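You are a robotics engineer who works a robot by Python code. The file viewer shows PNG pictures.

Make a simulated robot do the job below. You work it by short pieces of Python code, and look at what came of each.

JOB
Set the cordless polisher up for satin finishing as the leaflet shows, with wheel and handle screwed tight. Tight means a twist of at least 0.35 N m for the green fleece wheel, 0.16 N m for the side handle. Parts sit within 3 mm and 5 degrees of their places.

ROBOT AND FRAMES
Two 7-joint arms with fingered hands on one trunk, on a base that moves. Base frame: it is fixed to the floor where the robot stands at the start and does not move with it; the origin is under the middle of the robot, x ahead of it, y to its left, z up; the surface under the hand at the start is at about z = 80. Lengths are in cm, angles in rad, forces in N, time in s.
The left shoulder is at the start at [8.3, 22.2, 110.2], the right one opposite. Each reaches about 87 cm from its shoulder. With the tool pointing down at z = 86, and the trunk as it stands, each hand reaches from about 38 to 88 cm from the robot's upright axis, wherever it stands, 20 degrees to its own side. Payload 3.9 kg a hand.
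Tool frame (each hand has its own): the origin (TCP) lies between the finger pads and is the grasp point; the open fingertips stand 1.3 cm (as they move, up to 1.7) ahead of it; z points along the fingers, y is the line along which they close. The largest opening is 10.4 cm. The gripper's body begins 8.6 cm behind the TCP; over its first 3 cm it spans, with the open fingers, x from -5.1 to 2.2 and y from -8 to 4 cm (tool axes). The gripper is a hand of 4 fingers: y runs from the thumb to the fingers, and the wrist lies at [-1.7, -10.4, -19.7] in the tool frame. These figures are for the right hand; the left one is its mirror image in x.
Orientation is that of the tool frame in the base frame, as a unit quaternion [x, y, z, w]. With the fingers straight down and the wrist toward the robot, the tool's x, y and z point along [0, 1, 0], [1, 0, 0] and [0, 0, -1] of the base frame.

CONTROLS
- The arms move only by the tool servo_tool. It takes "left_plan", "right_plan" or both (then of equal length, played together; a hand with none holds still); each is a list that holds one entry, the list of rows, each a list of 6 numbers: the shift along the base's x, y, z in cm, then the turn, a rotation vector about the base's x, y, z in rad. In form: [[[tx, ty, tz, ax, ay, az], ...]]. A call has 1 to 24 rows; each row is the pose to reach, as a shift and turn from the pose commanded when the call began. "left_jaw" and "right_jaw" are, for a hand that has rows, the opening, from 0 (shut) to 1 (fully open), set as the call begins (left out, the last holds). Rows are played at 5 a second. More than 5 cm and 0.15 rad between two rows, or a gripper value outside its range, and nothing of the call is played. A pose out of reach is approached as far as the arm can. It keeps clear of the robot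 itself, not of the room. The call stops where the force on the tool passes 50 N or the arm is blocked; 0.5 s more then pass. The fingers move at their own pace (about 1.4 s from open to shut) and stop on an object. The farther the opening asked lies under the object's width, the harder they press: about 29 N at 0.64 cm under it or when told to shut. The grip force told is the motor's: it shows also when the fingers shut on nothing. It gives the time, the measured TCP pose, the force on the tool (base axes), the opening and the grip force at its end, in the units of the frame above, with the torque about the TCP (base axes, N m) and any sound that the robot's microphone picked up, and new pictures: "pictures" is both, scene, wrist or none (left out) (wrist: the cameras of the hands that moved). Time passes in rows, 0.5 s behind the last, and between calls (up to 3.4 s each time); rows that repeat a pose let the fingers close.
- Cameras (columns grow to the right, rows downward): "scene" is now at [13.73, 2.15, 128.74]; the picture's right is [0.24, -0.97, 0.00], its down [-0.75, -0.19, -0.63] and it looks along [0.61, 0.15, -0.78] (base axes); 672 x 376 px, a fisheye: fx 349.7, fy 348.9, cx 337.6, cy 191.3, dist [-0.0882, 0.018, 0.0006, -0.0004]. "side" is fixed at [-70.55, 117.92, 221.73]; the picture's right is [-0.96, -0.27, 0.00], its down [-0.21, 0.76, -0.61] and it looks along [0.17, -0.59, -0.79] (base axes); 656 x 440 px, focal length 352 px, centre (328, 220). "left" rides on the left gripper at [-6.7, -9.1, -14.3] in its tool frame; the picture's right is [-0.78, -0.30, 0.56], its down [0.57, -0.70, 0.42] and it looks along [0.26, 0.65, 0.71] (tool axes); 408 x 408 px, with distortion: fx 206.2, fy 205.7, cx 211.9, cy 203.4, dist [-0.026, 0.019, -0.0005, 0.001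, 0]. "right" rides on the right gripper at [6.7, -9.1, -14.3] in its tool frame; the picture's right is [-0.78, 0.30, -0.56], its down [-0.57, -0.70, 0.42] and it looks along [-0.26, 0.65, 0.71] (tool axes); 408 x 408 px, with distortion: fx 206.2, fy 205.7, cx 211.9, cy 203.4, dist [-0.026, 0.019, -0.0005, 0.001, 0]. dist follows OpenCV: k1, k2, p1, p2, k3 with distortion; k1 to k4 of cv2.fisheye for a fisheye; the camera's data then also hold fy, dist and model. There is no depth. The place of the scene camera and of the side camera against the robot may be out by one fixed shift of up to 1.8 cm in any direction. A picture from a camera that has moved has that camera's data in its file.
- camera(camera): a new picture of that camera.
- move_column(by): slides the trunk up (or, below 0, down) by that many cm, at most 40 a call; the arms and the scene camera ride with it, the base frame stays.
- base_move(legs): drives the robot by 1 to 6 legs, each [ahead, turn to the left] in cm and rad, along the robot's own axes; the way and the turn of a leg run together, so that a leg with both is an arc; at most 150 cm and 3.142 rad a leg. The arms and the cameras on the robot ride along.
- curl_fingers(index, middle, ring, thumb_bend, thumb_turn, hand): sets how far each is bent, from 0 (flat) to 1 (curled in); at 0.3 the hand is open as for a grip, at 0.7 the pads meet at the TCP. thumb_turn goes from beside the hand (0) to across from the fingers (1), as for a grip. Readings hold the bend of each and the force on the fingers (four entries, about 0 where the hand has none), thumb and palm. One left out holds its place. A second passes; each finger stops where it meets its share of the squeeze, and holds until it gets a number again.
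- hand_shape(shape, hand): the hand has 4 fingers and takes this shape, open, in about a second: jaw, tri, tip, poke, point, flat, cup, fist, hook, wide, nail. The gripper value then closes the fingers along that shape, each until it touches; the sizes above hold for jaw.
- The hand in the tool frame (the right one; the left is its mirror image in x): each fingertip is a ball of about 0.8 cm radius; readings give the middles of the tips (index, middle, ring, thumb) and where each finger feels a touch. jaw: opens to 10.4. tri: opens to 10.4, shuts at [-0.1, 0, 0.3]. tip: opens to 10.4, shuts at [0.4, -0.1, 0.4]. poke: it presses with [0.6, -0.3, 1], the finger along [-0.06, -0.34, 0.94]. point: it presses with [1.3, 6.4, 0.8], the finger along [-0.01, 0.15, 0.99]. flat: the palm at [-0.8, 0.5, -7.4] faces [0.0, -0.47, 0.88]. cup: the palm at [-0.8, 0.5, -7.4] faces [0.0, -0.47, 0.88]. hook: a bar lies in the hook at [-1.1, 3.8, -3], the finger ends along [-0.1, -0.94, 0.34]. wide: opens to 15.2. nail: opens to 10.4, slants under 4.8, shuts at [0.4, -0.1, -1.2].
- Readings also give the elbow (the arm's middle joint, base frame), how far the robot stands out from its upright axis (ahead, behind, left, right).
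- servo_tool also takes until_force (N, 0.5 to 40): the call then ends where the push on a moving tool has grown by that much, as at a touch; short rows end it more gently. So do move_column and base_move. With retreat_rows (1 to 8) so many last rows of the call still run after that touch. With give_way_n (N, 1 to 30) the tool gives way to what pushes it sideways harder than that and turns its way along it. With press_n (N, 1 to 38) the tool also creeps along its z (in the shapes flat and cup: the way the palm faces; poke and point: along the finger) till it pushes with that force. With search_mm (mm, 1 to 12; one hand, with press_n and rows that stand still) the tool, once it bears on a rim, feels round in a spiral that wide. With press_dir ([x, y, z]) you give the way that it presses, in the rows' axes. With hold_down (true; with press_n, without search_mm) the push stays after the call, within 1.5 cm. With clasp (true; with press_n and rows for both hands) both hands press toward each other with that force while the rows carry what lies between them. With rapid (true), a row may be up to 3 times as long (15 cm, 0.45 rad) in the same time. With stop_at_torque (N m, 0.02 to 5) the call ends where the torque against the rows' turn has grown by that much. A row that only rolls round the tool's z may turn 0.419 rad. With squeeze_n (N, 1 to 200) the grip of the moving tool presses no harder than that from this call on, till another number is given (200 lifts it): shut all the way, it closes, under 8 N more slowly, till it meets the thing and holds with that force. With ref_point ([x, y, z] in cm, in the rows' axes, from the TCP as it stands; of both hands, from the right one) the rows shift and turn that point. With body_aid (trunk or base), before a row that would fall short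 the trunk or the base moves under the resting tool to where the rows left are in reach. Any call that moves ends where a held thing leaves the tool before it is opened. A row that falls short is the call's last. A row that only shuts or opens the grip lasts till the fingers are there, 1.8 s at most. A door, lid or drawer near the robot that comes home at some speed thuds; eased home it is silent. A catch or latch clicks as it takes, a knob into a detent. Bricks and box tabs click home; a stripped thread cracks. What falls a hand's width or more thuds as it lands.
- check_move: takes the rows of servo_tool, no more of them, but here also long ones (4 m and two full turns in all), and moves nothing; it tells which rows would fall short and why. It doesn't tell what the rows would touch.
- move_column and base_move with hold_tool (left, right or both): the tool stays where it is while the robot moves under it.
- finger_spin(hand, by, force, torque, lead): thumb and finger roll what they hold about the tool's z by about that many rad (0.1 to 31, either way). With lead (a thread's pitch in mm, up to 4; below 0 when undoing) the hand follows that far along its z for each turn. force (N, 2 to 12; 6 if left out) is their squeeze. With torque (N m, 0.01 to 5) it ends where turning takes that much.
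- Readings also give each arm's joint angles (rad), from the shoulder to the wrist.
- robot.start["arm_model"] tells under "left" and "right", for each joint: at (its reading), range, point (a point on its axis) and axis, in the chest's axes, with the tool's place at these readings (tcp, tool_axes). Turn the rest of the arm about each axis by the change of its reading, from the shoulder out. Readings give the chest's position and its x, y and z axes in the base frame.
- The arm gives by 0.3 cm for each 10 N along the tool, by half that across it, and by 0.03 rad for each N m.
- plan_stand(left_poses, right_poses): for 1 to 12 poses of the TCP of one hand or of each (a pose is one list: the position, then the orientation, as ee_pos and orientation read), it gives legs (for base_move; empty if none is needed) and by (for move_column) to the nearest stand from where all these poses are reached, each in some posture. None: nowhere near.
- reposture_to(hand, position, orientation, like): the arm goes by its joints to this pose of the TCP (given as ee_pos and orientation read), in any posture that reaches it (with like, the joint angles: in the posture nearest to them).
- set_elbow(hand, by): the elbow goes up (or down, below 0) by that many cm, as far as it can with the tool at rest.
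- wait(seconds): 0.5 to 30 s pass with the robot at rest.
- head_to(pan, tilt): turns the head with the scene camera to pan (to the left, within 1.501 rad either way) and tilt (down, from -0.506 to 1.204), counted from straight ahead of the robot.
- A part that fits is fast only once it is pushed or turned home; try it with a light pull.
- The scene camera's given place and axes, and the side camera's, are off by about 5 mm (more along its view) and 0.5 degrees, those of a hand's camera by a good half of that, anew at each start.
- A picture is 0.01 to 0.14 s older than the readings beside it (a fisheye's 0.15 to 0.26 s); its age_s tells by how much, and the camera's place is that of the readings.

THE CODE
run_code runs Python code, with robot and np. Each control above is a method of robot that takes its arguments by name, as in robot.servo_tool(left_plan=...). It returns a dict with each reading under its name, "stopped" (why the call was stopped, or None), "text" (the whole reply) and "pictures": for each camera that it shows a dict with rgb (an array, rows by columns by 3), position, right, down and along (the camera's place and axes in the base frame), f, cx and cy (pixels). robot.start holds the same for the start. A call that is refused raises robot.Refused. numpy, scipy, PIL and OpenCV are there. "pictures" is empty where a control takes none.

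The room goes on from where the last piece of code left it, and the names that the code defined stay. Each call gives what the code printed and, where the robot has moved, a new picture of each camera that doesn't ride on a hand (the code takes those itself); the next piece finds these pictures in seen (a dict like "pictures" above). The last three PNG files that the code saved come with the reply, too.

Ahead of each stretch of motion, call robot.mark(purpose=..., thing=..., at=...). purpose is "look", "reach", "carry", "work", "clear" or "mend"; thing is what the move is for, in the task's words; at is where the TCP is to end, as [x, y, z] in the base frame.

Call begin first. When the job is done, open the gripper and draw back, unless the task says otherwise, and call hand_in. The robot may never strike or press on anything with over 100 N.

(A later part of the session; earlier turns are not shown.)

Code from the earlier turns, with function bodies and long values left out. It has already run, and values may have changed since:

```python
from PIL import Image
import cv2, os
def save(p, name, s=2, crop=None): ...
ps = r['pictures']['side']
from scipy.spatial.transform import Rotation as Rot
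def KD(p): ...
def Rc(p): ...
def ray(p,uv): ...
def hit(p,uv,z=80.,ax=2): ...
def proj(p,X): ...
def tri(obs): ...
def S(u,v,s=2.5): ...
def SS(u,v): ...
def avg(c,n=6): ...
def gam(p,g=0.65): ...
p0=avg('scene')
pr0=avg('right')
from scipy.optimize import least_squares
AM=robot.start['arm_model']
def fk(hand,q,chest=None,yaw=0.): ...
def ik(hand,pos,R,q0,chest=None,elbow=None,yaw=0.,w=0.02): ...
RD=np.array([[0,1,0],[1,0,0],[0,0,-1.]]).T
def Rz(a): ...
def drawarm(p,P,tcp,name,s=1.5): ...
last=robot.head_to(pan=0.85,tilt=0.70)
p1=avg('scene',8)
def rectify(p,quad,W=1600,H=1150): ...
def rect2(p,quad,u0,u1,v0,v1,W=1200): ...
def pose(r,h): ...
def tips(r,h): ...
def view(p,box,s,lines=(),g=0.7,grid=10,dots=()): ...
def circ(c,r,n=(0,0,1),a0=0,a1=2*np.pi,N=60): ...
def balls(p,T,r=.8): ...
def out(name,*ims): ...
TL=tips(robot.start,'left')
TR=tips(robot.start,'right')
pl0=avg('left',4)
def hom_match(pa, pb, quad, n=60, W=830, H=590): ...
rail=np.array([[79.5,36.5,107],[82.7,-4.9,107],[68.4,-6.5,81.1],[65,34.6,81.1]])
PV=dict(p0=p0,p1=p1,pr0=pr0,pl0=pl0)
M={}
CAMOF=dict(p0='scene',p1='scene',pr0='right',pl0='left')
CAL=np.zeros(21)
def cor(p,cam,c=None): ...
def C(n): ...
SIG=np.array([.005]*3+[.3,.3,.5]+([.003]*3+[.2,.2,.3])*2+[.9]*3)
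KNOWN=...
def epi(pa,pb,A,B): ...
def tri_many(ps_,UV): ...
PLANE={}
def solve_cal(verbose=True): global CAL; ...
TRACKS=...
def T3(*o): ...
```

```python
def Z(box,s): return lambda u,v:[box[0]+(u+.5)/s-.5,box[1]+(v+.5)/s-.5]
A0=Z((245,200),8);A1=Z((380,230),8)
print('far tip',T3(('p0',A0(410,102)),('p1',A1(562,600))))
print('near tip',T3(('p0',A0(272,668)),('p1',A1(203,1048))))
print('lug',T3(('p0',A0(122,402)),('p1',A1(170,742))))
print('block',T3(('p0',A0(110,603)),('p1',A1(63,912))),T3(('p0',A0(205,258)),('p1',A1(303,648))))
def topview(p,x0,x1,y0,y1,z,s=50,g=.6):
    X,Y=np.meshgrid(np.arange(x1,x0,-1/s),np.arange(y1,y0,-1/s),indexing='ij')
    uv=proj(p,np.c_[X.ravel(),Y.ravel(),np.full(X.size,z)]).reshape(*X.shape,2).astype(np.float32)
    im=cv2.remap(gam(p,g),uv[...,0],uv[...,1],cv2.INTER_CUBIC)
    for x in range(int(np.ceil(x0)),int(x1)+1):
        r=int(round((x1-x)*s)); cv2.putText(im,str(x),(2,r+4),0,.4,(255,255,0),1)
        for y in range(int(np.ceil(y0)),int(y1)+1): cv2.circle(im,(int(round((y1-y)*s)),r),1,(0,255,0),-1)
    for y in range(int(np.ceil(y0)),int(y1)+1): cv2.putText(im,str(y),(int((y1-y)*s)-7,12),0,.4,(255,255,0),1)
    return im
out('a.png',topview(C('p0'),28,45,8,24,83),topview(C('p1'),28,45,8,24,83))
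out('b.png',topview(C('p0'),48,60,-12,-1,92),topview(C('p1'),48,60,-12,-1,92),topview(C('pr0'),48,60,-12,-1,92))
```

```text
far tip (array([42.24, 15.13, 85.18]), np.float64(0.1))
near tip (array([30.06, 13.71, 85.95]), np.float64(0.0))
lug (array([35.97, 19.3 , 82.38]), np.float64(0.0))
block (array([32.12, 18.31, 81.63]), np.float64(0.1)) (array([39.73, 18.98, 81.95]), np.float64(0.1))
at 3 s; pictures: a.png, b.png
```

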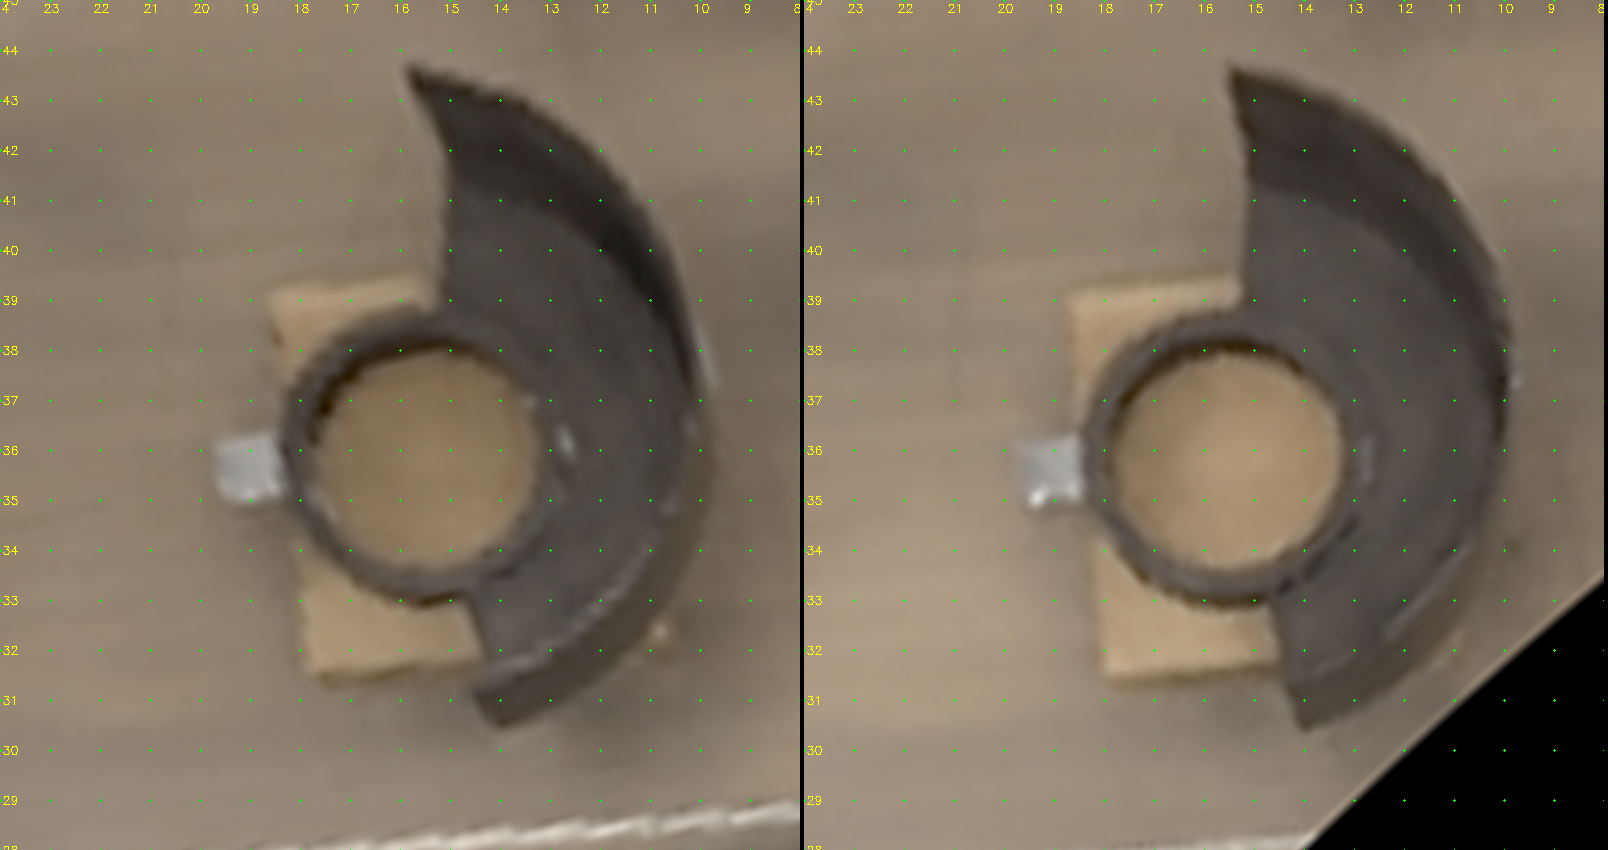

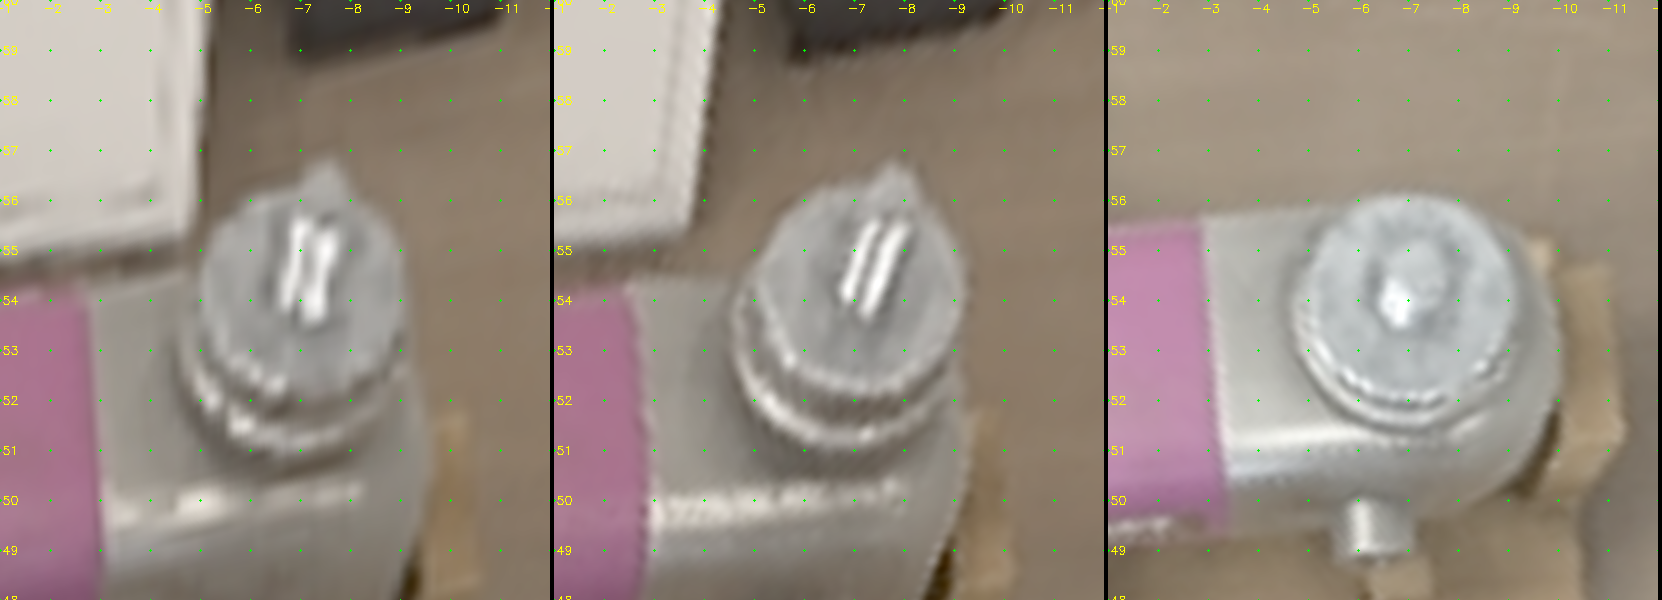

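```python
def Ry_(az):  # tool down, tool y at azimuth az (rad)
    return Rz(az)@RD
def path(p0_,R0,wps,step=3.5,ang=.13):
    # smooth path through waypoints [(pos,R)], rotation by short way between waypoints
    P=[np.array(p0_,float)]+[np.array(w[0],float) for w in wps]; Rs=[R0]+[w[1] for w in wps]; o=[]
    for i in range(len(wps)):
        rv=Rot.from_matrix(Rs[i+1]@Rs[i].T).as_rotvec()
        n=max(1,int(np.ceil(max(np.linalg.norm(P[i+1]-P[i])/step,np.linalg.norm(rv)/ang))))
        for k in range(1,n+1): o.append((P[i]+(P[i+1]-P[i])*k/n,Rot.from_rotvec(rv*k/n).as_matrix()@Rs[i]))
    return o
def sim(hand,poses,q=None,chest=None,show=4):
    q=np.array(last[hand+'_joint angles']) if q is None else q
    rg=np.array(AM[hand]['range']); mid=rg.mean(1); half=(rg[:,1]-rg[:,0])/2
    for i,(p,R) in enumerate(poses):
        q0=q.copy()
        def f(x):
            t,Rt,P=fk(hand,x,chest)
            return np.r_[t-p,30*Rot.from_matrix(Rt@R.T).as_rotvec(),.1*(x-q0),.04*((x-mid)/half)**5]
        s=least_squares(f,np.clip(q,rg[:,0]+1e-4,rg[:,1]-1e-4),bounds=(rg[:,0],rg[:,1]),max_nfev=30); q=s.x
        e=np.linalg.norm(s.fun[:6])
        if i%show==0 or i==len(poses)-1 or e>.2:
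            P=fk(hand,q,chest)[2]; print(i,p,'err %.2f'%e,'q',q,'mar %.2f'%np.min(np.minimum(q-rg[:,0],rg[:,1]-q)),'elb',P[3].round(0),'wr',P[5].round(0))
    return q
d=np.radians
gp=np.array([36.4,9.6,84.6]); pl_=np.array([53.3,-1,93])
for h in ['left','right']:
    print(h)
    t,R=pose(last,h)
    ps_=path(t,R,[(gp+[0,0,13],Ry_(d(-85))),(gp,Ry_(d(-85))),(gp+[0,0,10],Ry_(d(-85))),([45,4,100],Ry_(d(5))),(pl_+[0,0,7],Ry_(d(96))),(pl_,Ry_(d(96)))])
    sim(h,ps_)
```

```text
left
0 [ 53.41  28.95 106.  ] err 0.00 q [ 0.69  1.65 -0.29  2.2   1.48 -1.29  0.72] mar 0.32 elb [ 15.  50. 115.] wr [ 43.  32. 126.]
4 [ 47.23  21.91 102.94] err 0.00 q [ 0.41  1.69 -0.02  2.37  1.74 -1.11  0.34] mar 0.15 elb [ 13.  51. 115.] wr [ 40.  29. 123.]
8 [41.04 14.88 99.89] err 0.00 q [ 0.48  1.53 -0.08  2.49  1.88 -1.16 -0.01] mar 0.02 elb [ 15.  50. 111.] wr [ 38.  25. 120.]
10 [37.95 11.36 98.36] err 0.43 q [ 0.54  1.29 -0.15  2.51  1.84 -1.32 -0.12] mar 0.00 elb [ 19.  49. 105.] wr [ 38.  22. 118.]
11 [36.4  9.6 97.6] err 0.71 q [ 0.47  0.48 -0.06  2.51  1.48 -2.01 -0.13] mar 0.00 elb [23. 34. 88.] wr [ 38.  20. 117.]
12 [36.4   9.6  94.35] err 0.98 q [ 0.37  0.42 -0.1   2.51  1.36 -2.01 -0.23] mar 0.00 elb [21. 33. 86.] wr [ 38.  20. 114.]
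13 [36.4  9.6 91.1] err 0.89 q [ 0.27  0.36 -0.15  2.51  1.22 -2.01 -0.34] mar 0.00 elb [18. 32. 84.] wr [ 38.  20. 111.]
14 [36.4   9.6  87.85] err 0.43 q [ 0.15  0.28 -0.19  2.51  1.06 -2.01 -0.47] mar 0.00 elb [15. 30. 83.] wr [ 38.  20. 107.]
16 [36.4   9.6  87.93] err 0.45 q [ 0.16  0.28 -0.19  2.51  1.07 -2.01 -0.46] mar 0.00 elb [15. 30. 83.] wr [ 38.  20. 107.]
17 [36.4   9.6  91.27] err 0.91 q [ 0.27  0.36 -0.15  2.51  1.22 -2.01 -0.34] mar 0.00 elb [18. 32. 84.] wr [ 38.  20. 111.]
18 [36.4  9.6 94.6] err 0.97 q [ 0.38  0.43 -0.1   2.51  1.37 -2.01 -0.22] mar 0.00 elb [21. 33. 86.] wr [ 38.  20. 114.]
19 [37.06  9.17 95.02] err 1.33 q [ 0.4   0.4  -0.12  2.51  1.27 -2.01 -0.14] mar 0.00 elb [22. 32. 86.] wr [ 38.  20. 115.]
20 [37.72  8.74 95.43] err 1.61 q [ 0.41  0.38 -0.15  2.51  1.17 -2.01 -0.05] mar 0.00 elb [22. 32. 86.] wr [ 38.  19. 115.]
21 [38.38  8.31 95.85] err 1.82 q [ 0.44  0.37 -0.19  2.51  1.07 -2.01  0.05] mar 0.00 elb [23. 31. 86.] wr [ 38.  18. 116.]
22 [39.05  7.88 96.26] err 1.92 q [ 0.46  0.36 -0.24  2.51  0.97 -2.01  0.14] mar 0.00 elb [23. 31. 87.] wr [ 37.  17. 116.]
23 [39.71  7.45 96.68] err 1.91 q [ 0.48  0.37 -0.29  2.51  0.87 -2.01  0.25] mar 0.00 elb [24. 30. 87.] wr [ 37.  16. 117.]
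24 [40.37  7.02 97.09] err 1.78 q [ 0.51  0.38 -0.34  2.51  0.79 -2.01  0.37] mar 0.00 elb [25. 31. 88.] wr [ 36.  15. 117.]
25 [41.03  6.58 97.51] err 1.55 q [ 0.55  0.41 -0.4   2.51  0.72 -2.01  0.51] mar 0.00 elb [25. 31. 89.] wr [ 35.  14. 117.]
26 [41.69  6.15 97.92] err 1.23 q [ 0.6   0.47 -0.45  2.51  0.69 -2.01  0.66] mar 0.00 elb [27. 32. 90.] wr [ 35.  12. 118.]
27 [42.35  5.72 98.34] err 0.83 q [ 0.67  0.54 -0.52  2.51  0.68 -2.01  0.84] mar 0.00 elb [28. 34. 92.] wr [ 34.  11. 118.]
28 [43.02  5.29 98.75] err 0.36 q [ 0.75  0.62 -0.59  2.51  0.71 -2.01  1.03] mar 0.00 elb [29. 35. 95.] wr [ 34.  10. 118.]
32 [ 45.64   3.62 100.  ] err 0.00 q [ 1.22  0.84 -0.93  2.4   0.98 -2.01  1.77] mar 0.00 elb [ 34.  36. 108.] wr [ 35.   3. 120.]
36 [ 48.19   2.08 100.  ] err 0.00 q [ 1.67  0.81 -1.28  2.18  1.35 -1.97  2.33] mar 0.04 elb [ 35.  32. 119.] wr [ 39.  -3. 120.]
40 [ 50.75   0.54 100.  ] err 0.00 q [ 2.    0.64 -1.57  1.84  1.74 -1.89  2.69] mar 0.12 elb [ 35.  25. 126.] wr [ 45.  -9. 120.]
44 [ 53.3  -1.  100. ] err 0.00 q [ 2.17  0.39 -1.81  1.4   2.13 -1.86  2.88] mar 0.12 elb [ 33.  16. 128.] wr [ 53. -12. 120.]
46 [53.3 -1.  93. ] err 0.00 q [ 2.14  0.31 -1.93  1.43  2.15 -1.7   2.9 ] mar 0.10 elb [ 34.  15. 126.] wr [ 53. -12. 113.]
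right
0 [ 48.38  -8.88 114.84] err 0.00 q [ 1.61  1.12 -0.77  1.85 -1.78  1.85 -2.02] mar 0.15 elb [ 30. -40. 120.] wr [ 38.  -9. 134.]
4 [ 44.02  -2.16 108.57] err 0.00 q [ 1.94  0.89 -1.23  1.85 -1.65  1.95 -1.25] mar 0.06 elb [ 32. -32. 126.] wr [ 35.   3. 128.]
8 [ 39.67   4.56 102.3 ] err 0.00 q [ 2.19  0.54 -1.59  1.65 -1.28  1.88 -0.62] mar 0.13 elb [ 32. -20. 130.] wr [ 34.  13. 122.]
12 [36.4   9.6  94.35] err 0.00 q [ 2.23  0.23 -1.8   1.46 -0.99  1.75 -0.26] mar 0.25 elb [ 32. -12. 128.] wr [ 34.  20. 114.]
16 [36.4   9.6  87.93] err 0.00 q [ 2.17  0.14 -1.88  1.44 -1.01  1.63 -0.23] mar 0.38 elb [ 32. -10. 125.] wr [ 34.  20. 108.]
20 [37.72  8.74 95.43] err 0.00 q [ 2.33  0.29 -1.84  1.55 -1.05  1.66 -0.48] mar 0.34 elb [ 30. -12. 130.] wr [ 33.  18. 115.]
24 [40.37  7.02 97.09] err 0.00 q [ 2.36  0.47 -1.81  1.74 -1.28  1.5  -0.85] mar 0.50 elb [ 29. -17. 133.] wr [ 32.  13. 117.]
28 [43.02  5.29 98.75] err 0.00 q [ 2.32  0.71 -1.78  1.91 -1.5   1.3  -1.26] mar 0.60 elb [ 29. -24. 133.] wr [ 33.   7. 118.]
32 [ 45.64   3.62 100.  ] err 0.00 q [ 2.2   0.96 -1.74  1.99 -1.6   1.05 -1.81] mar 0.52 elb [ 29. -32. 131.] wr [ 36.  -0. 120.]
36 [ 48.19   2.08 100.  ] err 0.00 q [ 1.98  1.12 -1.66  1.93 -1.44  0.82 -2.58] mar 0.42 elb [ 29. -37. 126.] wr [ 41.  -6. 120.]
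39 [ 50.11   0.92 100.  ] err 2.96 q [ 1.38  1.02 -1.01  1.85 -1.57  1.11 -3.  ] mar 0.00 elb [ 32. -39. 114.] wr [ 44.  -8. 120.]
40 [ 50.75   0.54 100.  ] err 6.26 q [ 1.42  1.03 -1.06  1.88 -1.57  1.08 -3.  ] mar 0.00 elb [ 32. -39. 115.] wr [ 43.  -7. 119.]
41 [ 51.38   0.15 100.  ] err 9.55 q [ 1.48  1.04 -1.13  1.91 -1.57  1.03 -3.  ] mar 0.00 elb [ 32. -39. 116.] wr [ 42.  -6. 119.]
42 [ 52.02  -0.23 100.  ] err 12.78 q [ 1.57  1.06 -1.24  1.95 -1.57  0.94 -3.  ] mar 0.00 elb [ 32. -39. 118.] wr [ 41.  -5. 118.]
43 [ 52.66  -0.62 100.  ] err 15.92 q [ 1.74  1.09 -1.46  2.   -1.57  0.78 -3.  ] mar 0.00 elb [ 31. -38. 121.] wr [ 39.  -5. 116.]
44 [ 53.3  -1.  100. ] err 18.73 q [ 2.27  1.01 -2.15  2.07 -1.57  0.21 -3.  ] mar 0.00 elb [ 28. -33. 131.] wr [ 38.  -8. 112.]
46 [53.3 -1.  93. ] err 0.00 q [ 2.4   0.51 -2.54  1.5  -2.64 -0.88 -1.68] mar 0.03 elb [ 29. -20. 133.] wr [ 56. -11. 113.]
at 3 s; pictures: none, as the robot has not moved
```

```python
gc=np.array([35.9,15.55,82.9]); sp=np.array([53.95,-7.0,92.2])
def uaz(a): return np.array([np.cos(a),np.sin(a),0])
for up in [15,22]:
  for off in [0,-25]:
    print('up',up,'off',off)
    ch=np.array([0,0.09,109.72+up]); t,R=pose(last,'left'); t=t+[0,0,up]
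    a0=d(-85+off);a1=d(96+off)
    gp=gc+6*uaz(a0)+[0,0,1.7]; pl_=sp+6*uaz(a1)+[0,0,.5]
    ps_=path(t,R,[(gp+[0,0,13],Ry_(a0)),(gp,Ry_(a0)),(gp+[0,0,10],Ry_(a0)),([45,4,100],Ry_((a0+a1)/2)),(pl_+[0,0,7],Ry_(a1)),(pl_,Ry_(a1))])
    sim('left',ps_,chest=ch,show=7)
out('a.png',view(C('p1'),(390,100,500,220),7,g=.8),view(C('pl0'),(170,180,290,300),7,g=.8))
```

```text
up 15 off 0
0 [ 53.42  28.95 119.75] err 0.00 q [ 0.65  1.66 -0.29  2.21  1.46 -1.26  0.73] mar 0.30 elb [ 15.  50. 130.] wr [ 43.  32. 139.]
7 [ 42.6   16.62 105.65] err 0.01 q [ 0.21  1.39 -0.17  2.51  1.47 -1.08  0.05] mar 0.00 elb [ 13.  50. 120.] wr [ 38.  26. 125.]
14 [36.42  9.57 87.85] err 0.00 q [-0.06  0.64 -0.46  2.34  0.98 -1.41 -0.67] mar 0.17 elb [  8.  39. 101.] wr [ 37.  20. 108.]
21 [38.4   8.29 95.85] err 0.00 q [ 0.01  0.56 -0.44  2.5   0.76 -1.52 -0.2 ] mar 0.01 elb [ 10.  37. 100.] wr [ 35.  18. 116.]
28 [43.02  5.29 98.75] err 0.00 q [ 0.11  0.22 -0.7   2.37 -0.07 -1.74  0.49] mar 0.14 elb [12. 27. 96.] wr [ 33.  10. 118.]
35 [47.56  2.45 99.91] err 0.00 q [ 0.26 -0.21 -0.7   1.9  -0.68 -1.98  1.03] mar 0.03 elb [16. 14. 98.] wr [ 38.  -2. 120.]
38 [49.48  1.29 99.84] err 0.60 q [ 0.33 -0.4  -0.56  1.63 -0.89 -2.01  1.27] mar 0.00 elb [ 17.   9. 101.] wr [ 42.  -6. 119.]
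39 [50.12  0.9  99.82] err 2.13 q [ 0.36 -0.4  -0.54  1.57 -0.89 -2.01  1.39] mar 0.00 elb [ 18.   9. 101.] wr [ 43.  -6. 118.]
40 [50.76  0.52 99.79] err 3.71 q [ 0.39 -0.4  -0.51  1.51 -0.88 -2.01  1.5 ] mar 0.00 elb [ 18.   9. 101.] wr [ 44.  -7. 117.]
41 [51.4   0.13 99.77] err 5.32 q [ 0.43 -0.4  -0.47  1.45 -0.85 -2.01  1.62] mar 0.00 elb [ 19.   9. 102.] wr [ 46.  -7. 116.]
42 [52.04 -0.26 99.75] err 6.90 q [ 0.48 -0.4  -0.43  1.37 -0.82 -2.01  1.75] mar 0.00 elb [ 20.   9. 102.] wr [ 48.  -7. 116.]
43 [52.68 -0.65 99.72] err 8.40 q [ 0.56 -0.4  -0.37  1.26 -0.76 -2.01  1.88] mar 0.00 elb [ 22.   9. 103.] wr [ 50.  -7. 115.]
44 [53.32 -1.03 99.7 ] err 6.66 q [ 1.59 -0.4  -1.34  0.06  1.18 -2.01  2.39] mar 0.00 elb [ 29.   1. 122.] wr [ 60. -15. 118.]
45 [53.32 -1.03 96.2 ] err 6.25 q [ 1.44 -0.4  -0.7   0.17  0.44 -2.01  2.43] mar 0.00 elb [ 30.   3. 120.] wr [ 59. -15. 114.]
46 [53.32 -1.03 92.7 ] err 5.37 q [ 1.17 -0.4  -0.39  0.4  -0.08 -2.01  2.4 ] mar 0.00 elb [ 30.   5. 115.] wr [ 58. -14. 110.]
up 15 off -25
0 [ 53.55  29.32 120.15] err 0.00 q [ 0.66  1.66 -0.29  2.2   1.48 -1.26  0.71] mar 0.31 elb [ 15.  50. 130.] wr [ 43.  32. 140.]
7 [ 43.7   19.62 108.87] err 0.00 q [ 0.21  1.62 -0.06  2.43  1.79 -0.98 -0.12] mar 0.08 elb [ 12.  51. 127.] wr [ 40.  29. 129.]
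14 [33.85  9.91 97.6 ] err 0.00 q [ 0.42  1.18 -0.58  2.47  1.68 -1.27 -0.77] mar 0.04 elb [ 18.  48. 115.] wr [ 39.  19. 117.]
21 [33.85  9.91 94.6 ] err 0.00 q [ 0.37  1.13 -0.63  2.44  1.59 -1.25 -0.81] mar 0.07 elb [ 18.  47. 113.] wr [ 39.  19. 114.]
28 [39.85  6.73 97.51] err 0.00 q [ 0.28  0.94 -0.62  2.51  0.89 -1.24  0.13] mar 0.01 elb [ 16.  44. 108.] wr [ 36.  17. 117.]
35 [45.84  3.59 99.98] err 0.00 q [ 0.44  0.54 -0.82  2.34  0.22 -1.71  0.92] mar 0.18 elb [ 22.  34. 102.] wr [ 36.   7. 120.]
42 [51.71  0.72 99.82] err 0.00 q [ 0.46 -0.15 -0.67  1.74 -0.51 -2.01  1.19] mar 0.00 elb [ 21.  15. 100.] wr [ 42.  -4. 119.]
45 [54.23 -0.51 99.75] err 0.33 q [ 0.55 -0.4  -0.45  1.4  -0.77 -2.01  1.4 ] mar 0.00 elb [ 22.   8. 103.] wr [ 47.  -8. 119.]
46 [55.06 -0.92 99.72] err 1.70 q [ 0.61 -0.4  -0.42  1.31 -0.75 -2.01  1.52] mar 0.00 elb [ 23.   8. 104.] wr [ 49.  -9. 118.]
47 [55.9  -1.33 99.7 ] err 3.01 q [ 0.69 -0.4  -0.37  1.2  -0.71 -2.01  1.66] mar 0.00 elb [ 24.   8. 105.] wr [ 51.  -9. 118.]
48 [55.9  -1.33 96.2 ] err 1.21 q [ 0.67 -0.4  -0.4   1.15 -0.68 -2.01  1.72] mar 0.00 elb [ 24.   8. 105.] wr [ 51. -10. 115.]
49 [55.9  -1.33 92.7 ] err 0.00 q [ 0.65 -0.38 -0.45  1.11 -0.62 -2.    1.79] mar 0.01 elb [ 23.   9. 104.] wr [ 51. -11. 112.]
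up 22 off 0
0 [ 53.42  28.95 126.16] err 0.00 q [ 0.64  1.67 -0.29  2.22  1.45 -1.24  0.73] mar 0.29 elb [ 14.  50. 137.] wr [ 43.  32. 146.]
7 [ 42.6   16.62 107.99] err 0.00 q [ 0.26  1.51 -0.42  2.51  1.37 -0.87  0.06] mar 0.01 elb [ 13.  51. 130.] wr [ 38.  26. 128.]
14 [36.42  9.57 87.85] err 0.00 q [ 0.24  1.04 -0.92  2.22  1.08 -0.85 -0.54] mar 0.29 elb [ 15.  46. 116.] wr [ 37.  20. 108.]
21 [38.4   8.29 95.85] err 0.00 q [ 0.16  1.01 -0.77  2.41  0.79 -1.    0.  ] mar 0.10 elb [ 13.  46. 115.] wr [ 35.  18. 116.]
28 [43.02  5.29 98.75] err 0.00 q [ 0.13  0.54 -0.84  2.31  0.02 -1.48  0.78] mar 0.20 elb [ 13.  35. 106.] wr [ 33.  10. 118.]
35 [47.56  2.45 99.91] err 0.00 q [ 0.27  0.03 -0.83  1.87 -0.46 -1.92  1.3 ] mar 0.09 elb [ 17.  21. 104.] wr [ 38.  -2. 120.]
41 [51.4   0.13 99.77] err 1.67 q [ 0.42 -0.4  -0.49  1.31 -0.78 -2.01  1.76] mar 0.00 elb [ 19.   9. 109.] wr [ 47.  -9. 119.]
42 [52.04 -0.26 99.75] err 3.20 q [ 0.48 -0.4  -0.45  1.23 -0.74 -2.01  1.88] mar 0.00 elb [ 20.   9. 109.] wr [ 49.  -9. 118.]
43 [52.68 -0.65 99.72] err 4.58 q [ 0.57 -0.4  -0.4   1.11 -0.66 -2.01  2.03] mar 0.00 elb [ 22.   8. 111.] wr [ 51.  -9. 117.]
44 [53.32 -1.03 99.7 ] err 5.41 q [ 1.08 -0.4  -0.33  0.5  -0.22 -2.01  2.36] mar 0.00 elb [ 29.   6. 120.] wr [ 58. -13. 117.]
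45 [53.32 -1.03 96.2 ] err 3.35 q [ 0.77 -0.4  -0.36  0.81 -0.45 -2.01  2.29] mar 0.00 elb [ 25.   8. 114.] wr [ 54. -11. 114.]
46 [53.32 -1.03 92.7 ] err 1.07 q [ 0.72 -0.4  -0.4   0.8  -0.43 -2.01  2.33] mar 0.00 elb [ 25.   8. 113.] wr [ 53. -11. 112.]
up 22 off -25
0 [ 53.55  29.32 126.68] err 0.00 q [ 0.64  1.67 -0.29  2.2   1.47 -1.25  0.71] mar 0.31 elb [ 14.  50. 137.] wr [ 43.  32. 146.]
7 [ 43.7   19.62 112.14] err 0.00 q [ 0.22  1.64 -0.21  2.44  1.7  -0.88 -0.13] mar 0.07 elb [ 12.  51. 134.] wr [ 40.  29. 132.]
14 [33.85  9.91 97.6 ] err 0.00 q [ 0.37  1.13 -0.75  2.38  1.52 -1.17 -0.86] mar 0.13 elb [ 17.  47. 120.] wr [ 39.  19. 117.]
21 [33.85  9.91 94.6 ] err 0.00 q [ 0.34  1.09 -0.8   2.33  1.46 -1.15 -0.91] mar 0.18 elb [ 17.  46. 118.] wr [ 39.  19. 114.]
28 [39.85  6.73 97.51] err 0.00 q [ 0.18  0.89 -0.73  2.39  0.74 -1.11  0.05] mar 0.12 elb [ 14.  43. 113.] wr [ 36.  17. 117.]
35 [45.84  3.59 99.98] err 0.00 q [ 0.24  0.46 -0.84  2.22  0.03 -1.54  0.81] mar 0.29 elb [ 16.  33. 106.] wr [ 36.   7. 120.]
42 [51.71  0.72 99.82] err 0.00 q [ 0.42 -0.   -0.8   1.7  -0.37 -1.9   1.39] mar 0.10 elb [ 21.  19. 106.] wr [ 42.  -4. 119.]
49 [55.9  -1.33 92.7 ] err 0.00 q [ 0.62 -0.31 -0.56  0.99 -0.48 -1.88  1.94] mar 0.09 elb [ 23.  10. 111.] wr [ 51. -11. 112.]
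at 3 s; pictures: a.png
```

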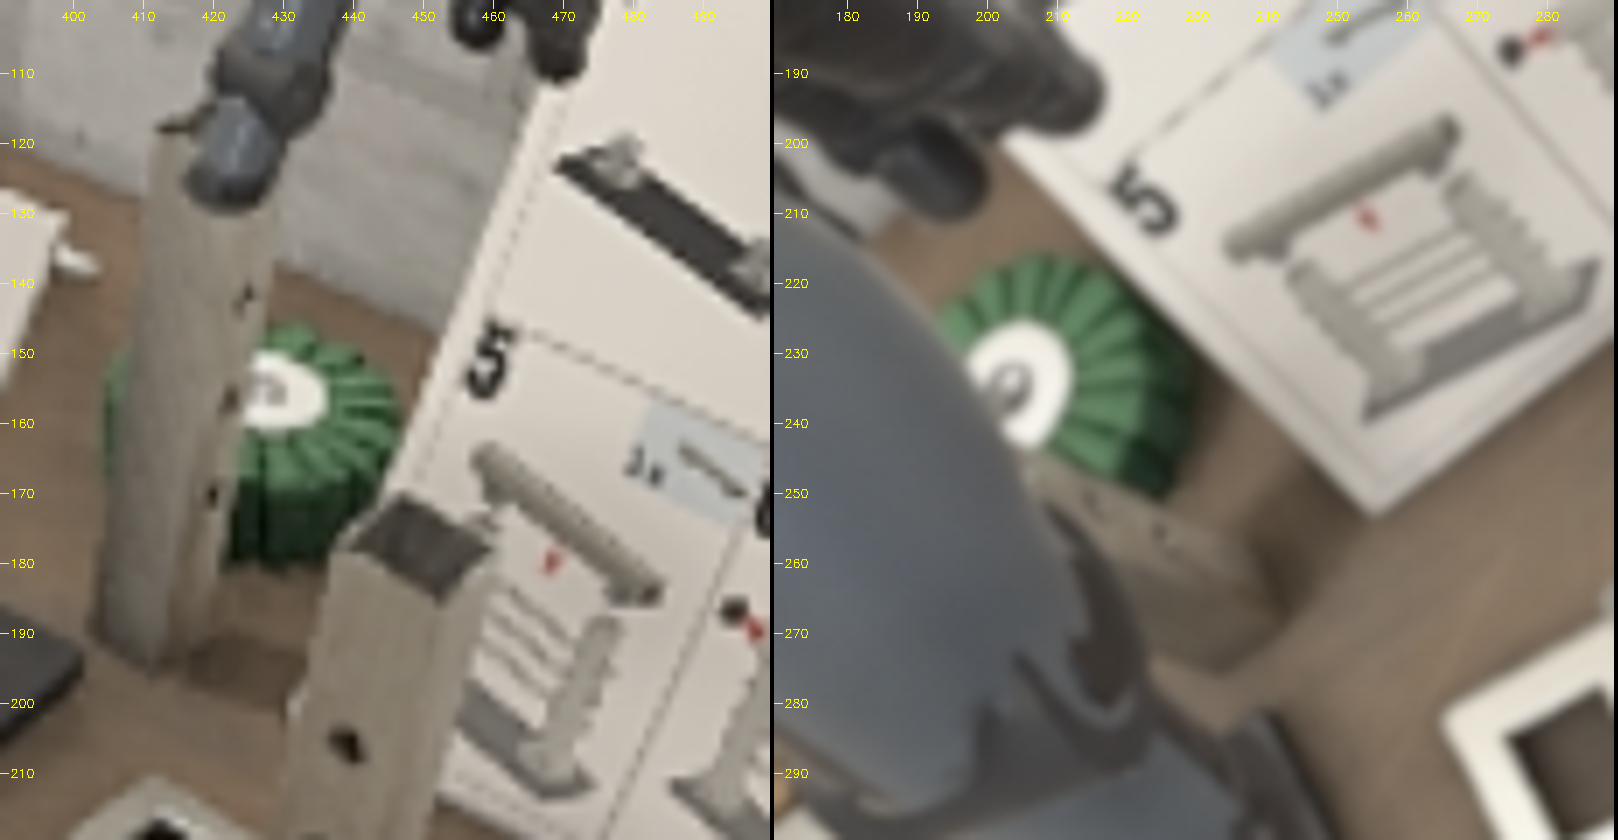

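```python
print('hub',T3(('p1',(426.8,155.3)),('pl0',(203.3,234.7)),('p0',S(566,222))))
print('post near corner',T3(('p1',(412.5,195)),('p0',S(540,327))), hit(C('p1'),(412.5,195),80.5),hit(C('p1'),(403,189),80.5),hit(C('p1'),(420,188),80.5),hit(C('pl0'),[(234.5,276),(244.5,267.5)],80.5))
print('rail BL',hit(C('pl0'),(255.5,253),80.8))
X=np.vstack([tri_many([C(k[1]),C(k[2])],[v[:,0],v[:,1]]) for k,v in PLANE.items() if k[1:]==('pl0','pr0')])
c0=X.mean(0); n0=np.linalg.svd(X-c0)[2][2]
def hitp(p,uv,c,n):
    dd=ray(p,uv); return p['position']+dd*((c-p['position'])@n)/(dd@n)
print(n0,'rail TL',hitp(C('p1'),S(1203,190),c0,n0),hitp(C('pl0'),S(372,365),c0,n0),'BL',hitp(C('pl0'),(255.5,253),c0,n0),'TR',hitp(C('pr0'),S(535,291),c0,n0),'BR',hitp(C('pr0'),S(367,536),c0,n0))
wc=np.array([71.3,42.2,85.8])
def post(c,a,w=3.,z0=80.5,z1=99.3):
    k=[np.array([c[0],c[1],0])+w/np.sqrt(2)*uaz(a+np.pi/4+i*np.pi/2) for i in range(5)]
    L=[q+[0,0,z0] for q in k]
    for i in range(5): L+= [k[i]+[0,0,z1]] 
    for i in range(1,4): L+=[k[i]+[0,0,z1],k[i]+[0,0,z0],k[i]+[0,0,z1]]
    return np.array(L)
Ls=[circ(wc,5.7),circ(wc-[0,0,5],5.7),post((63.3,40.6),d(10)),post((52,26),d(30))]
out('a.png',view(C('p1'),(390,100,500,280),5,Ls,g=.8),view(C('pl0'),(170,180,360,320),5,Ls,g=.8))
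out('b.png',view(C('p0'),(180,40,290,200),6,Ls,g=.8),view(ps,(65,180,135,245),10,Ls,g=.8))
```

```text
hub (array([73.12, 43.39, 84.05]), np.float64(0.4))
post near corner (array([49.12, 30.51, 93.37]), np.float64(0.7)) [62.43 38.89 80.5 ] [62.41 41.67 80.5 ] [65.67 39.26 80.5 ] [[61.99 41.16 80.5 ]
 [62.48 38.3  80.5 ]]
rail BL [63.84 34.63 80.8 ]
[ 0.86  0.09 -0.5 ] rail TL [ 78.76  36.15 106.43] [ 78.81  36.34 106.55] BL [63.87 34.65 80.74] TR [ 83.12  -5.37 106.44] BR [68.33 -6.82 80.93]
at 3 s; pictures: a.png, b.png
```

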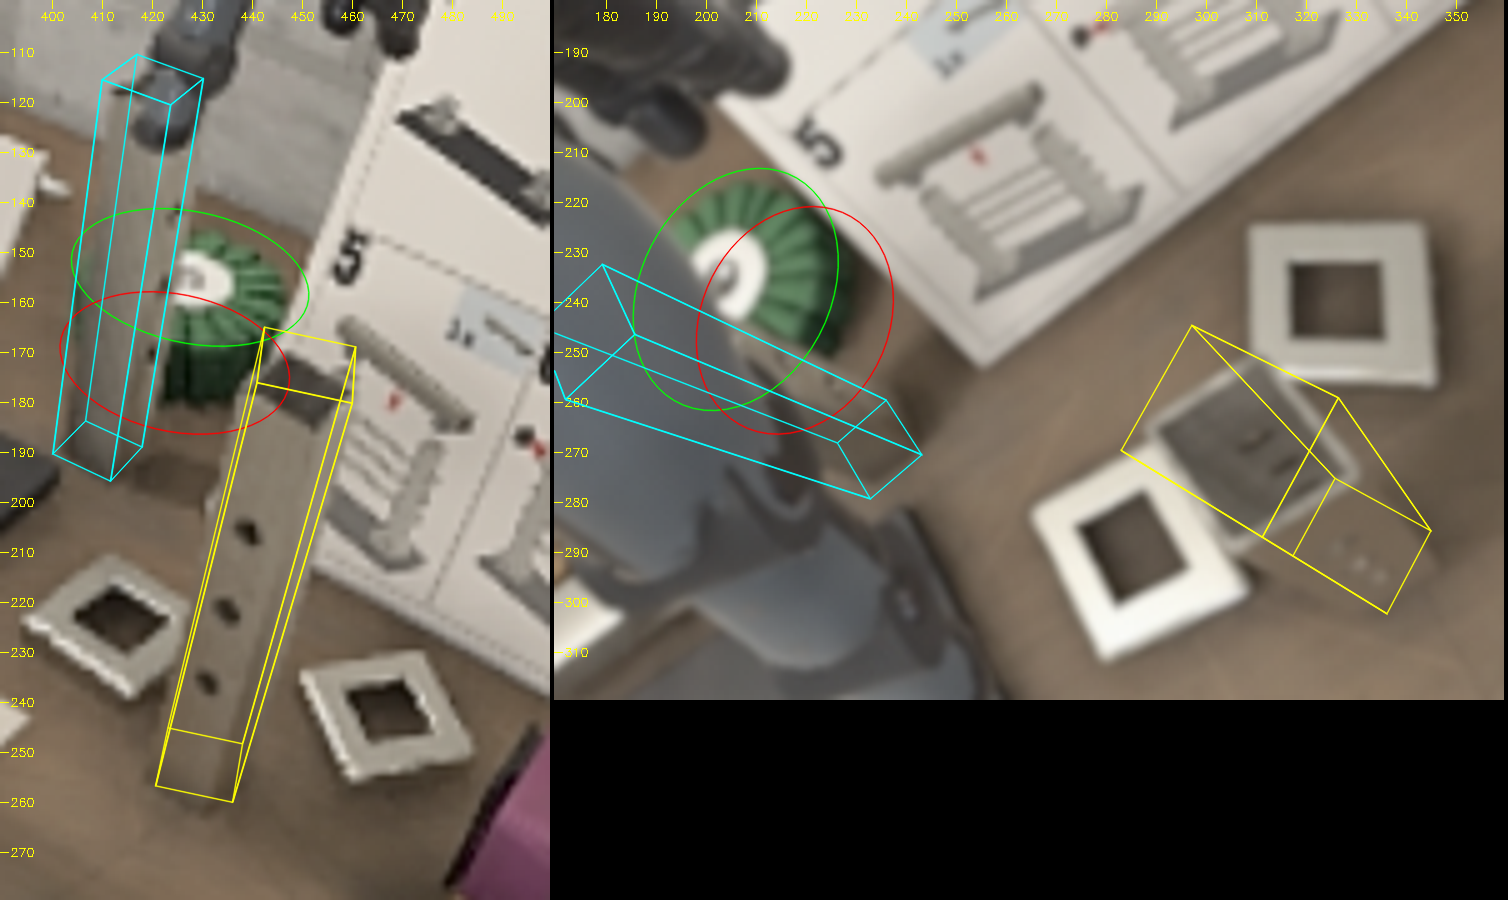

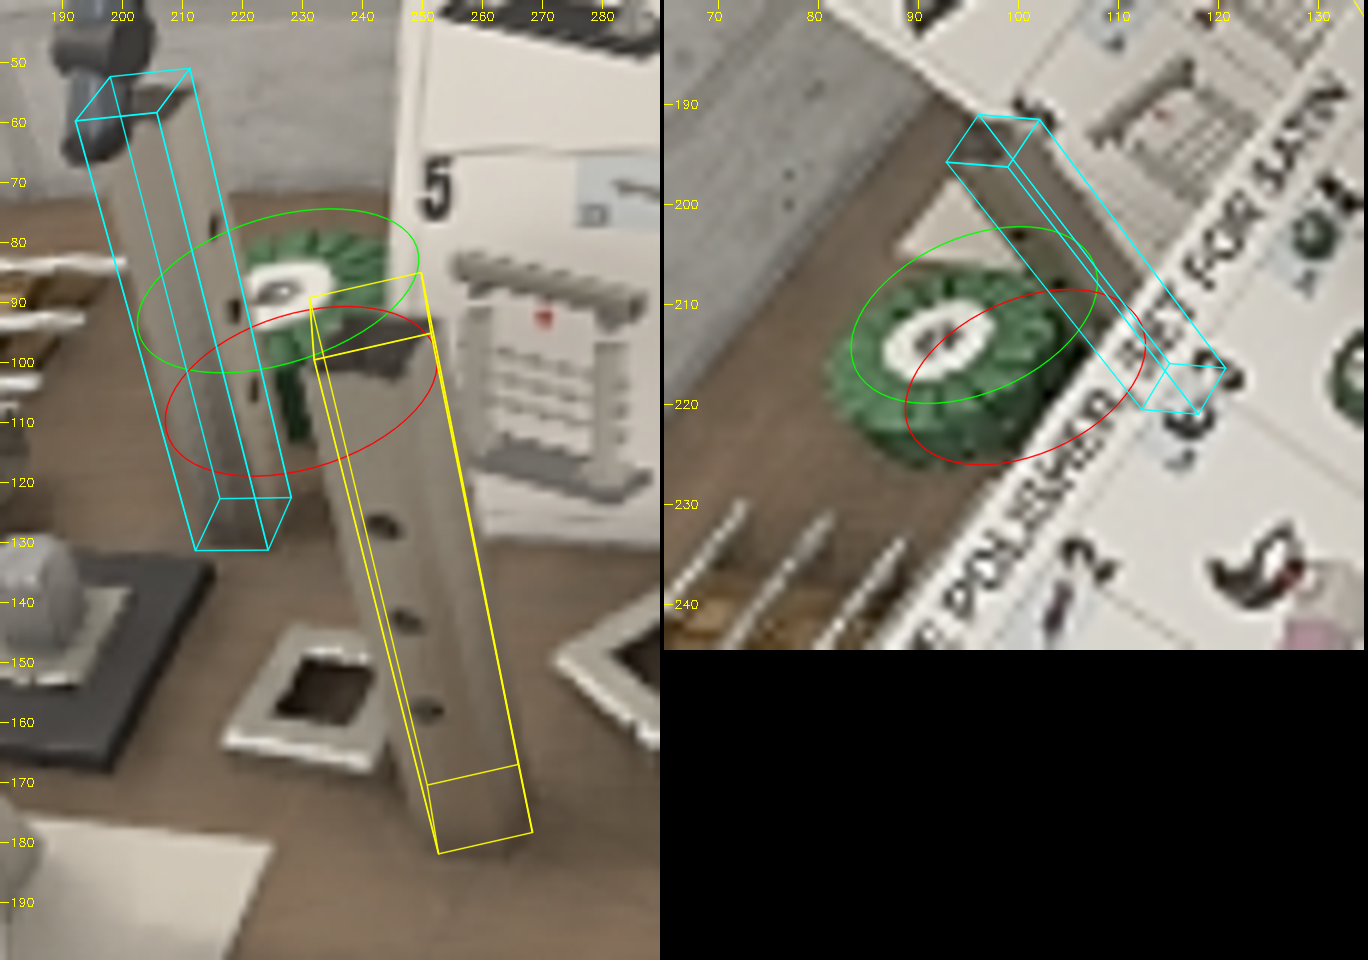

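```python
for up in [12,20]:
  for off in [0,25]:
    print('up',up,'off',off)
    ch=np.array([0,0.09,109.72+up]); t,R=pose(last,'right'); t=t+[0,0,up]
    a0=d(-85+off);a1=d(96+off)
    gp=gc+6*uaz(a0)+[0,0,1.7]; pl_=sp+6*uaz(a1)+[0,0,.5]
    ps_=path(t,R,[(gp+[0,0,13],Ry_(a0)),(gp,Ry_(a0)),(gp+[0,0,10],Ry_(a0)),([45,4,100],Ry_((a0+a1)/2)),(pl_+[0,0,7],Ry_(a1)),(pl_,Ry_(a1))])
    sim('right',ps_,chest=ch,show=7)
```

```text
up 12 off 0
0 [ 48.38  -8.88 125.84] err 0.00 q [ 1.59  1.12 -0.77  1.87 -1.79  1.84 -2.01] mar 0.17 elb [ 30. -40. 132.] wr [ 38.  -9. 145.]
7 [ 40.77   2.86 107.87] err 0.00 q [ 1.97  0.56 -1.52  1.77 -1.53  1.87 -0.63] mar 0.14 elb [ 35. -22. 136.] wr [ 34.  11. 128.]
14 [36.42  9.57 87.85] err 0.00 q [ 1.83 -0.01 -1.9   1.29 -1.28  1.6  -0.14] mar 0.39 elb [ 35.  -9. 126.] wr [ 34.  20. 108.]
21 [38.4   8.29 95.85] err 0.00 q [ 2.05  0.17 -1.84  1.54 -1.34  1.57 -0.41] mar 0.44 elb [ 34. -11. 135.] wr [ 32.  17. 115.]
28 [43.02  5.29 98.75] err 0.00 q [ 2.14  0.52 -1.87  1.91 -1.74  1.21 -1.02] mar 0.60 elb [ 33. -20. 140.] wr [ 33.   6. 118.]
35 [47.56  2.45 99.91] err 0.00 q [ 2.03  0.91 -1.95  1.98 -1.82  0.62 -2.04] mar 0.54 elb [ 32. -32. 139.] wr [ 40.  -5. 120.]
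39 [50.12  0.9  99.82] err 2.25 q [ 1.55  1.05 -1.56  1.86 -1.57  0.66 -3.  ] mar 0.00 elb [ 32. -39. 128.] wr [ 44.  -8. 119.]
40 [50.76  0.52 99.79] err 5.19 q [ 1.67  1.04 -1.69  1.89 -1.57  0.57 -3.  ] mar 0.00 elb [ 32. -37. 131.] wr [ 43.  -7. 119.]
41 [51.4   0.13 99.77] err 7.99 q [ 1.82  1.01 -1.87  1.92 -1.57  0.43 -3.  ] mar 0.00 elb [ 32. -36. 134.] wr [ 42.  -7. 118.]
42 [52.04 -0.26 99.75] err 10.55 q [ 2.    0.93 -2.11  1.94 -1.57  0.22 -3.  ] mar 0.00 elb [ 32. -33. 138.] wr [ 42.  -8. 116.]
46 [53.32 -1.03 92.7 ] err 0.00 q [ 2.13  0.43 -2.5   1.44 -2.63 -0.72 -1.83] mar 0.07 elb [ 34. -19. 138.] wr [ 56. -11. 112.]
up 12 off 25
0 [ 48.59  -8.82 125.84] err 0.00 q [ 1.58  1.13 -0.76  1.87 -1.78  1.82 -2.05] mar 0.19 elb [ 30. -40. 132.] wr [ 38. -10. 145.]
7 [ 42.42   3.38 107.87] err 0.00 q [ 1.87  0.61 -1.42  1.83 -1.73  1.84 -0.9 ] mar 0.17 elb [ 36. -25. 135.] wr [ 33.   9. 128.]
14 [38.9  10.35 87.85] err 0.00 q [ 1.79  0.03 -1.82  1.38 -1.59  1.6  -0.43] mar 0.40 elb [ 36. -10. 126.] wr [ 32.  19. 108.]
21 [40.31  8.89 95.85] err 0.00 q [ 2.01  0.26 -1.78  1.67 -1.62  1.5  -0.7 ] mar 0.51 elb [ 35. -14. 135.] wr [ 31.  14. 115.]
28 [43.59  5.47 98.75] err 0.00 q [ 2.06  0.68 -1.84  2.02 -1.93  1.01 -1.38] mar 0.50 elb [ 34. -25. 139.] wr [ 34.   2. 118.]
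35 [46.8   2.2  99.91] err 0.00 q [ 1.77  1.05 -1.8   1.92 -1.44  0.52 -2.97] mar 0.04 elb [ 32. -37. 133.] wr [ 43.  -8. 120.]
36 [47.25  1.75 99.88] err 2.36 q [ 1.59  1.06 -1.59  1.94 -1.57  0.64 -3.  ] mar 0.00 elb [ 32. -38. 129.] wr [ 42.  -7. 119.]
37 [47.7   1.3  99.86] err 5.19 q [ 1.72  1.04 -1.73  1.97 -1.57  0.54 -3.  ] mar 0.00 elb [ 32. -37. 132.] wr [ 41.  -7. 119.]
38 [48.16  0.85 99.84] err 7.87 q [ 1.88  1.   -1.93  2.   -1.57  0.39 -3.  ] mar 0.00 elb [ 32. -35. 135.] wr [ 40.  -7. 118.]
39 [48.61  0.4  99.82] err 10.27 q [ 2.09  0.9  -2.19  2.02 -1.57  0.14 -3.  ] mar 0.00 elb [ 31. -32. 140.] wr [ 39.  -8. 116.]
42 [49.96 -0.96 99.75] err 0.00 q [ 2.33  0.47 -2.52  1.55 -2.64 -0.88 -1.89] mar 0.05 elb [ 31. -19. 143.] wr [ 55. -10. 119.]
46 [50.86 -1.86 92.7 ] err 0.00 q [ 2.11  0.38 -2.49  1.36 -2.74 -0.98 -2.08] mar 0.07 elb [ 35. -18. 137.] wr [ 58. -10. 112.]
up 20 off 0
0 [ 48.54  -9.12 133.64] err 0.00 q [ 1.57  1.13 -0.76  1.88 -1.79  1.83 -2.03] mar 0.18 elb [ 30. -40. 140.] wr [ 38. -10. 153.]
7 [ 42.01   0.94 114.23] err 0.00 q [ 1.86  0.64 -1.47  1.86 -1.69  1.86 -0.76] mar 0.15 elb [ 36. -25. 142.] wr [ 34.   8. 134.]
14 [36.42  9.57 94.35] err 0.00 q [ 1.72 -0.01 -1.84  1.26 -1.4   1.66 -0.12] mar 0.35 elb [ 35.  -9. 132.] wr [ 34.  20. 114.]
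21 [37.08  9.14 95.02] err 0.00 q [ 1.77  0.01 -1.85  1.32 -1.43  1.63 -0.2 ] mar 0.38 elb [ 36. -10. 133.] wr [ 33.  19. 115.]
28 [41.7   6.14 97.92] err 0.00 q [ 1.96  0.27 -1.91  1.74 -1.78  1.31 -0.73] mar 0.65 elb [ 36. -15. 141.] wr [ 32.  10. 118.]
35 [46.28  3.23 99.95] err 0.00 q [ 2.02  0.63 -2.04  1.96 -2.13  0.74 -1.38] mar 0.52 elb [ 35. -25. 145.] wr [ 37.  -2. 120.]
42 [50.76  0.52 99.79] err 0.00 q [ 2.22  0.46 -2.5   1.69 -2.29 -0.29 -1.75] mar 0.07 elb [ 33. -19. 149.] wr [ 48. -10. 119.]
48 [53.32 -1.03 92.7 ] err 0.00 q [ 1.93  0.37 -2.47  1.32 -2.64 -0.65 -1.91] mar 0.10 elb [ 37. -19. 140.] wr [ 56. -11. 112.]
up 20 off 25
0 [ 48.66  -8.95 133.42] err 0.00 q [ 1.56  1.13 -0.76  1.88 -1.79  1.81 -2.06] mar 0.20 elb [ 30. -40. 139.] wr [ 38. -10. 153.]
7 [ 42.97   2.31 112.53] err 0.00 q [ 1.76  0.63 -1.41  1.89 -1.85  1.82 -0.93] mar 0.19 elb [ 37. -26. 140.] wr [ 34.   7. 132.]
14 [38.9  10.35 91.1 ] err 0.00 q [ 1.63 -0.02 -1.8   1.29 -1.75  1.63 -0.43] mar 0.38 elb [ 36. -10. 129.] wr [ 32.  19. 111.]
21 [39.84  9.38 95.43] err 0.00 q [ 1.78  0.11 -1.8   1.5  -1.76  1.55 -0.57] mar 0.46 elb [ 36. -12. 134.] wr [ 31.  16. 115.]
28 [43.12  5.96 98.34] err 0.00 q [ 1.93  0.47 -1.91  1.92 -2.09  1.07 -1.1 ] mar 0.60 elb [ 36. -21. 142.] wr [ 33.   4. 118.]
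35 [46.35  2.65 99.93] err 0.00 q [ 2.14  0.64 -2.27  1.9  -2.04  0.16 -1.91] mar 0.30 elb [ 33. -24. 148.] wr [ 41.  -7. 120.]
42 [49.51 -0.51 99.77] err 0.00 q [ 2.16  0.44 -2.48  1.56 -2.61 -0.67 -1.91] mar 0.09 elb [ 34. -19. 147.] wr [ 53. -10. 119.]
47 [50.86 -1.86 92.7 ] err 0.00 q [ 1.92  0.29 -2.49  1.24 -2.75 -0.91 -2.13] mar 0.07 elb [ 37. -17. 139.] wr [ 58. -10. 112.]
at 3 s; pictures: none, as the robot has not moved
```

```python
a0=d(-85-30);a1=d(96-30)
gp=gc+6*uaz(a0)+[0,0,1.7]; pl_=sp+6*uaz(a1)+[0,0,.5]
robot.mark(purpose='reach',thing='guard',at=[float(v) for v in gp])
last=robot.move_column(by=20)
last=robot.head_to(pan=0.1,tilt=0.95)
def addview(n,cam,k=4):
    PV[n]=avg(cam,k);CAMOF[n]=cam;return C(n)
addview('p2','scene');addview('pr1','right');addview('pl1','left')
def rows(t,R,poses): return [[float(v) for v in np.r_[p-t,Rot.from_matrix(Rr@R.T).as_rotvec()]] for p,Rr in poses]
def brief(r,h):
    print('stopped',r['stopped'],'t',r['clock'])
    for k in ['ee_pos','orientation','force','wrist_torque','opening','grasp_force','finger forces','joint angles','elbow']: print(' ',k,r[h+'_'+k])
    print('  chest',r['chest position'])
brief(last,'left')
t,R=pose(last,'left')
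wps=[(gp+[0,0,13],Ry_(a0)),(gp,Ry_(a0)),(gp+[0,0,10],Ry_(a0)),([45,4,100],Ry_((a0+a1)/2)),(pl_+[0,0,7],Ry_(a1)),(pl_,Ry_(a1))]
print(robot.check_move(left_plan=[rows(t,R,[(np.array(p),Rr) for p,Rr in wps])])['text'])
save(PV['p2'],'a.png',2.5)
```

```text
stopped None t 7.7
  ee_pos [54.92, 30.73, 126.74]
  orientation [0.707, 0.707, 0.0, 0.0]
  force [0.7, 0.2, -0.3]
  wrist_torque [-0.03, -0.03, -0.01]
  opening 10.38
  grasp_force 0.0
  finger forces [0.0, 0.0, 0.0, 0.1, 0.0, 0.0]
  joint angles [0.768, 1.613, -0.358, 2.138, 1.414, -1.363, 0.798]
  elbow [16.31, 49.63, 134.26]
  chest [-0.0, 0.02, 129.73]
every row is in reach
left fingertips at the last pose, as now bent (base frame): [[60.0, 3.3, 92.4], [57.9, 4.4, 92.3], [55.7, 5.3, 92.7], [54.0, -7.0, 92.6]]
at 8 s; pictures: scene, side, a.png
```

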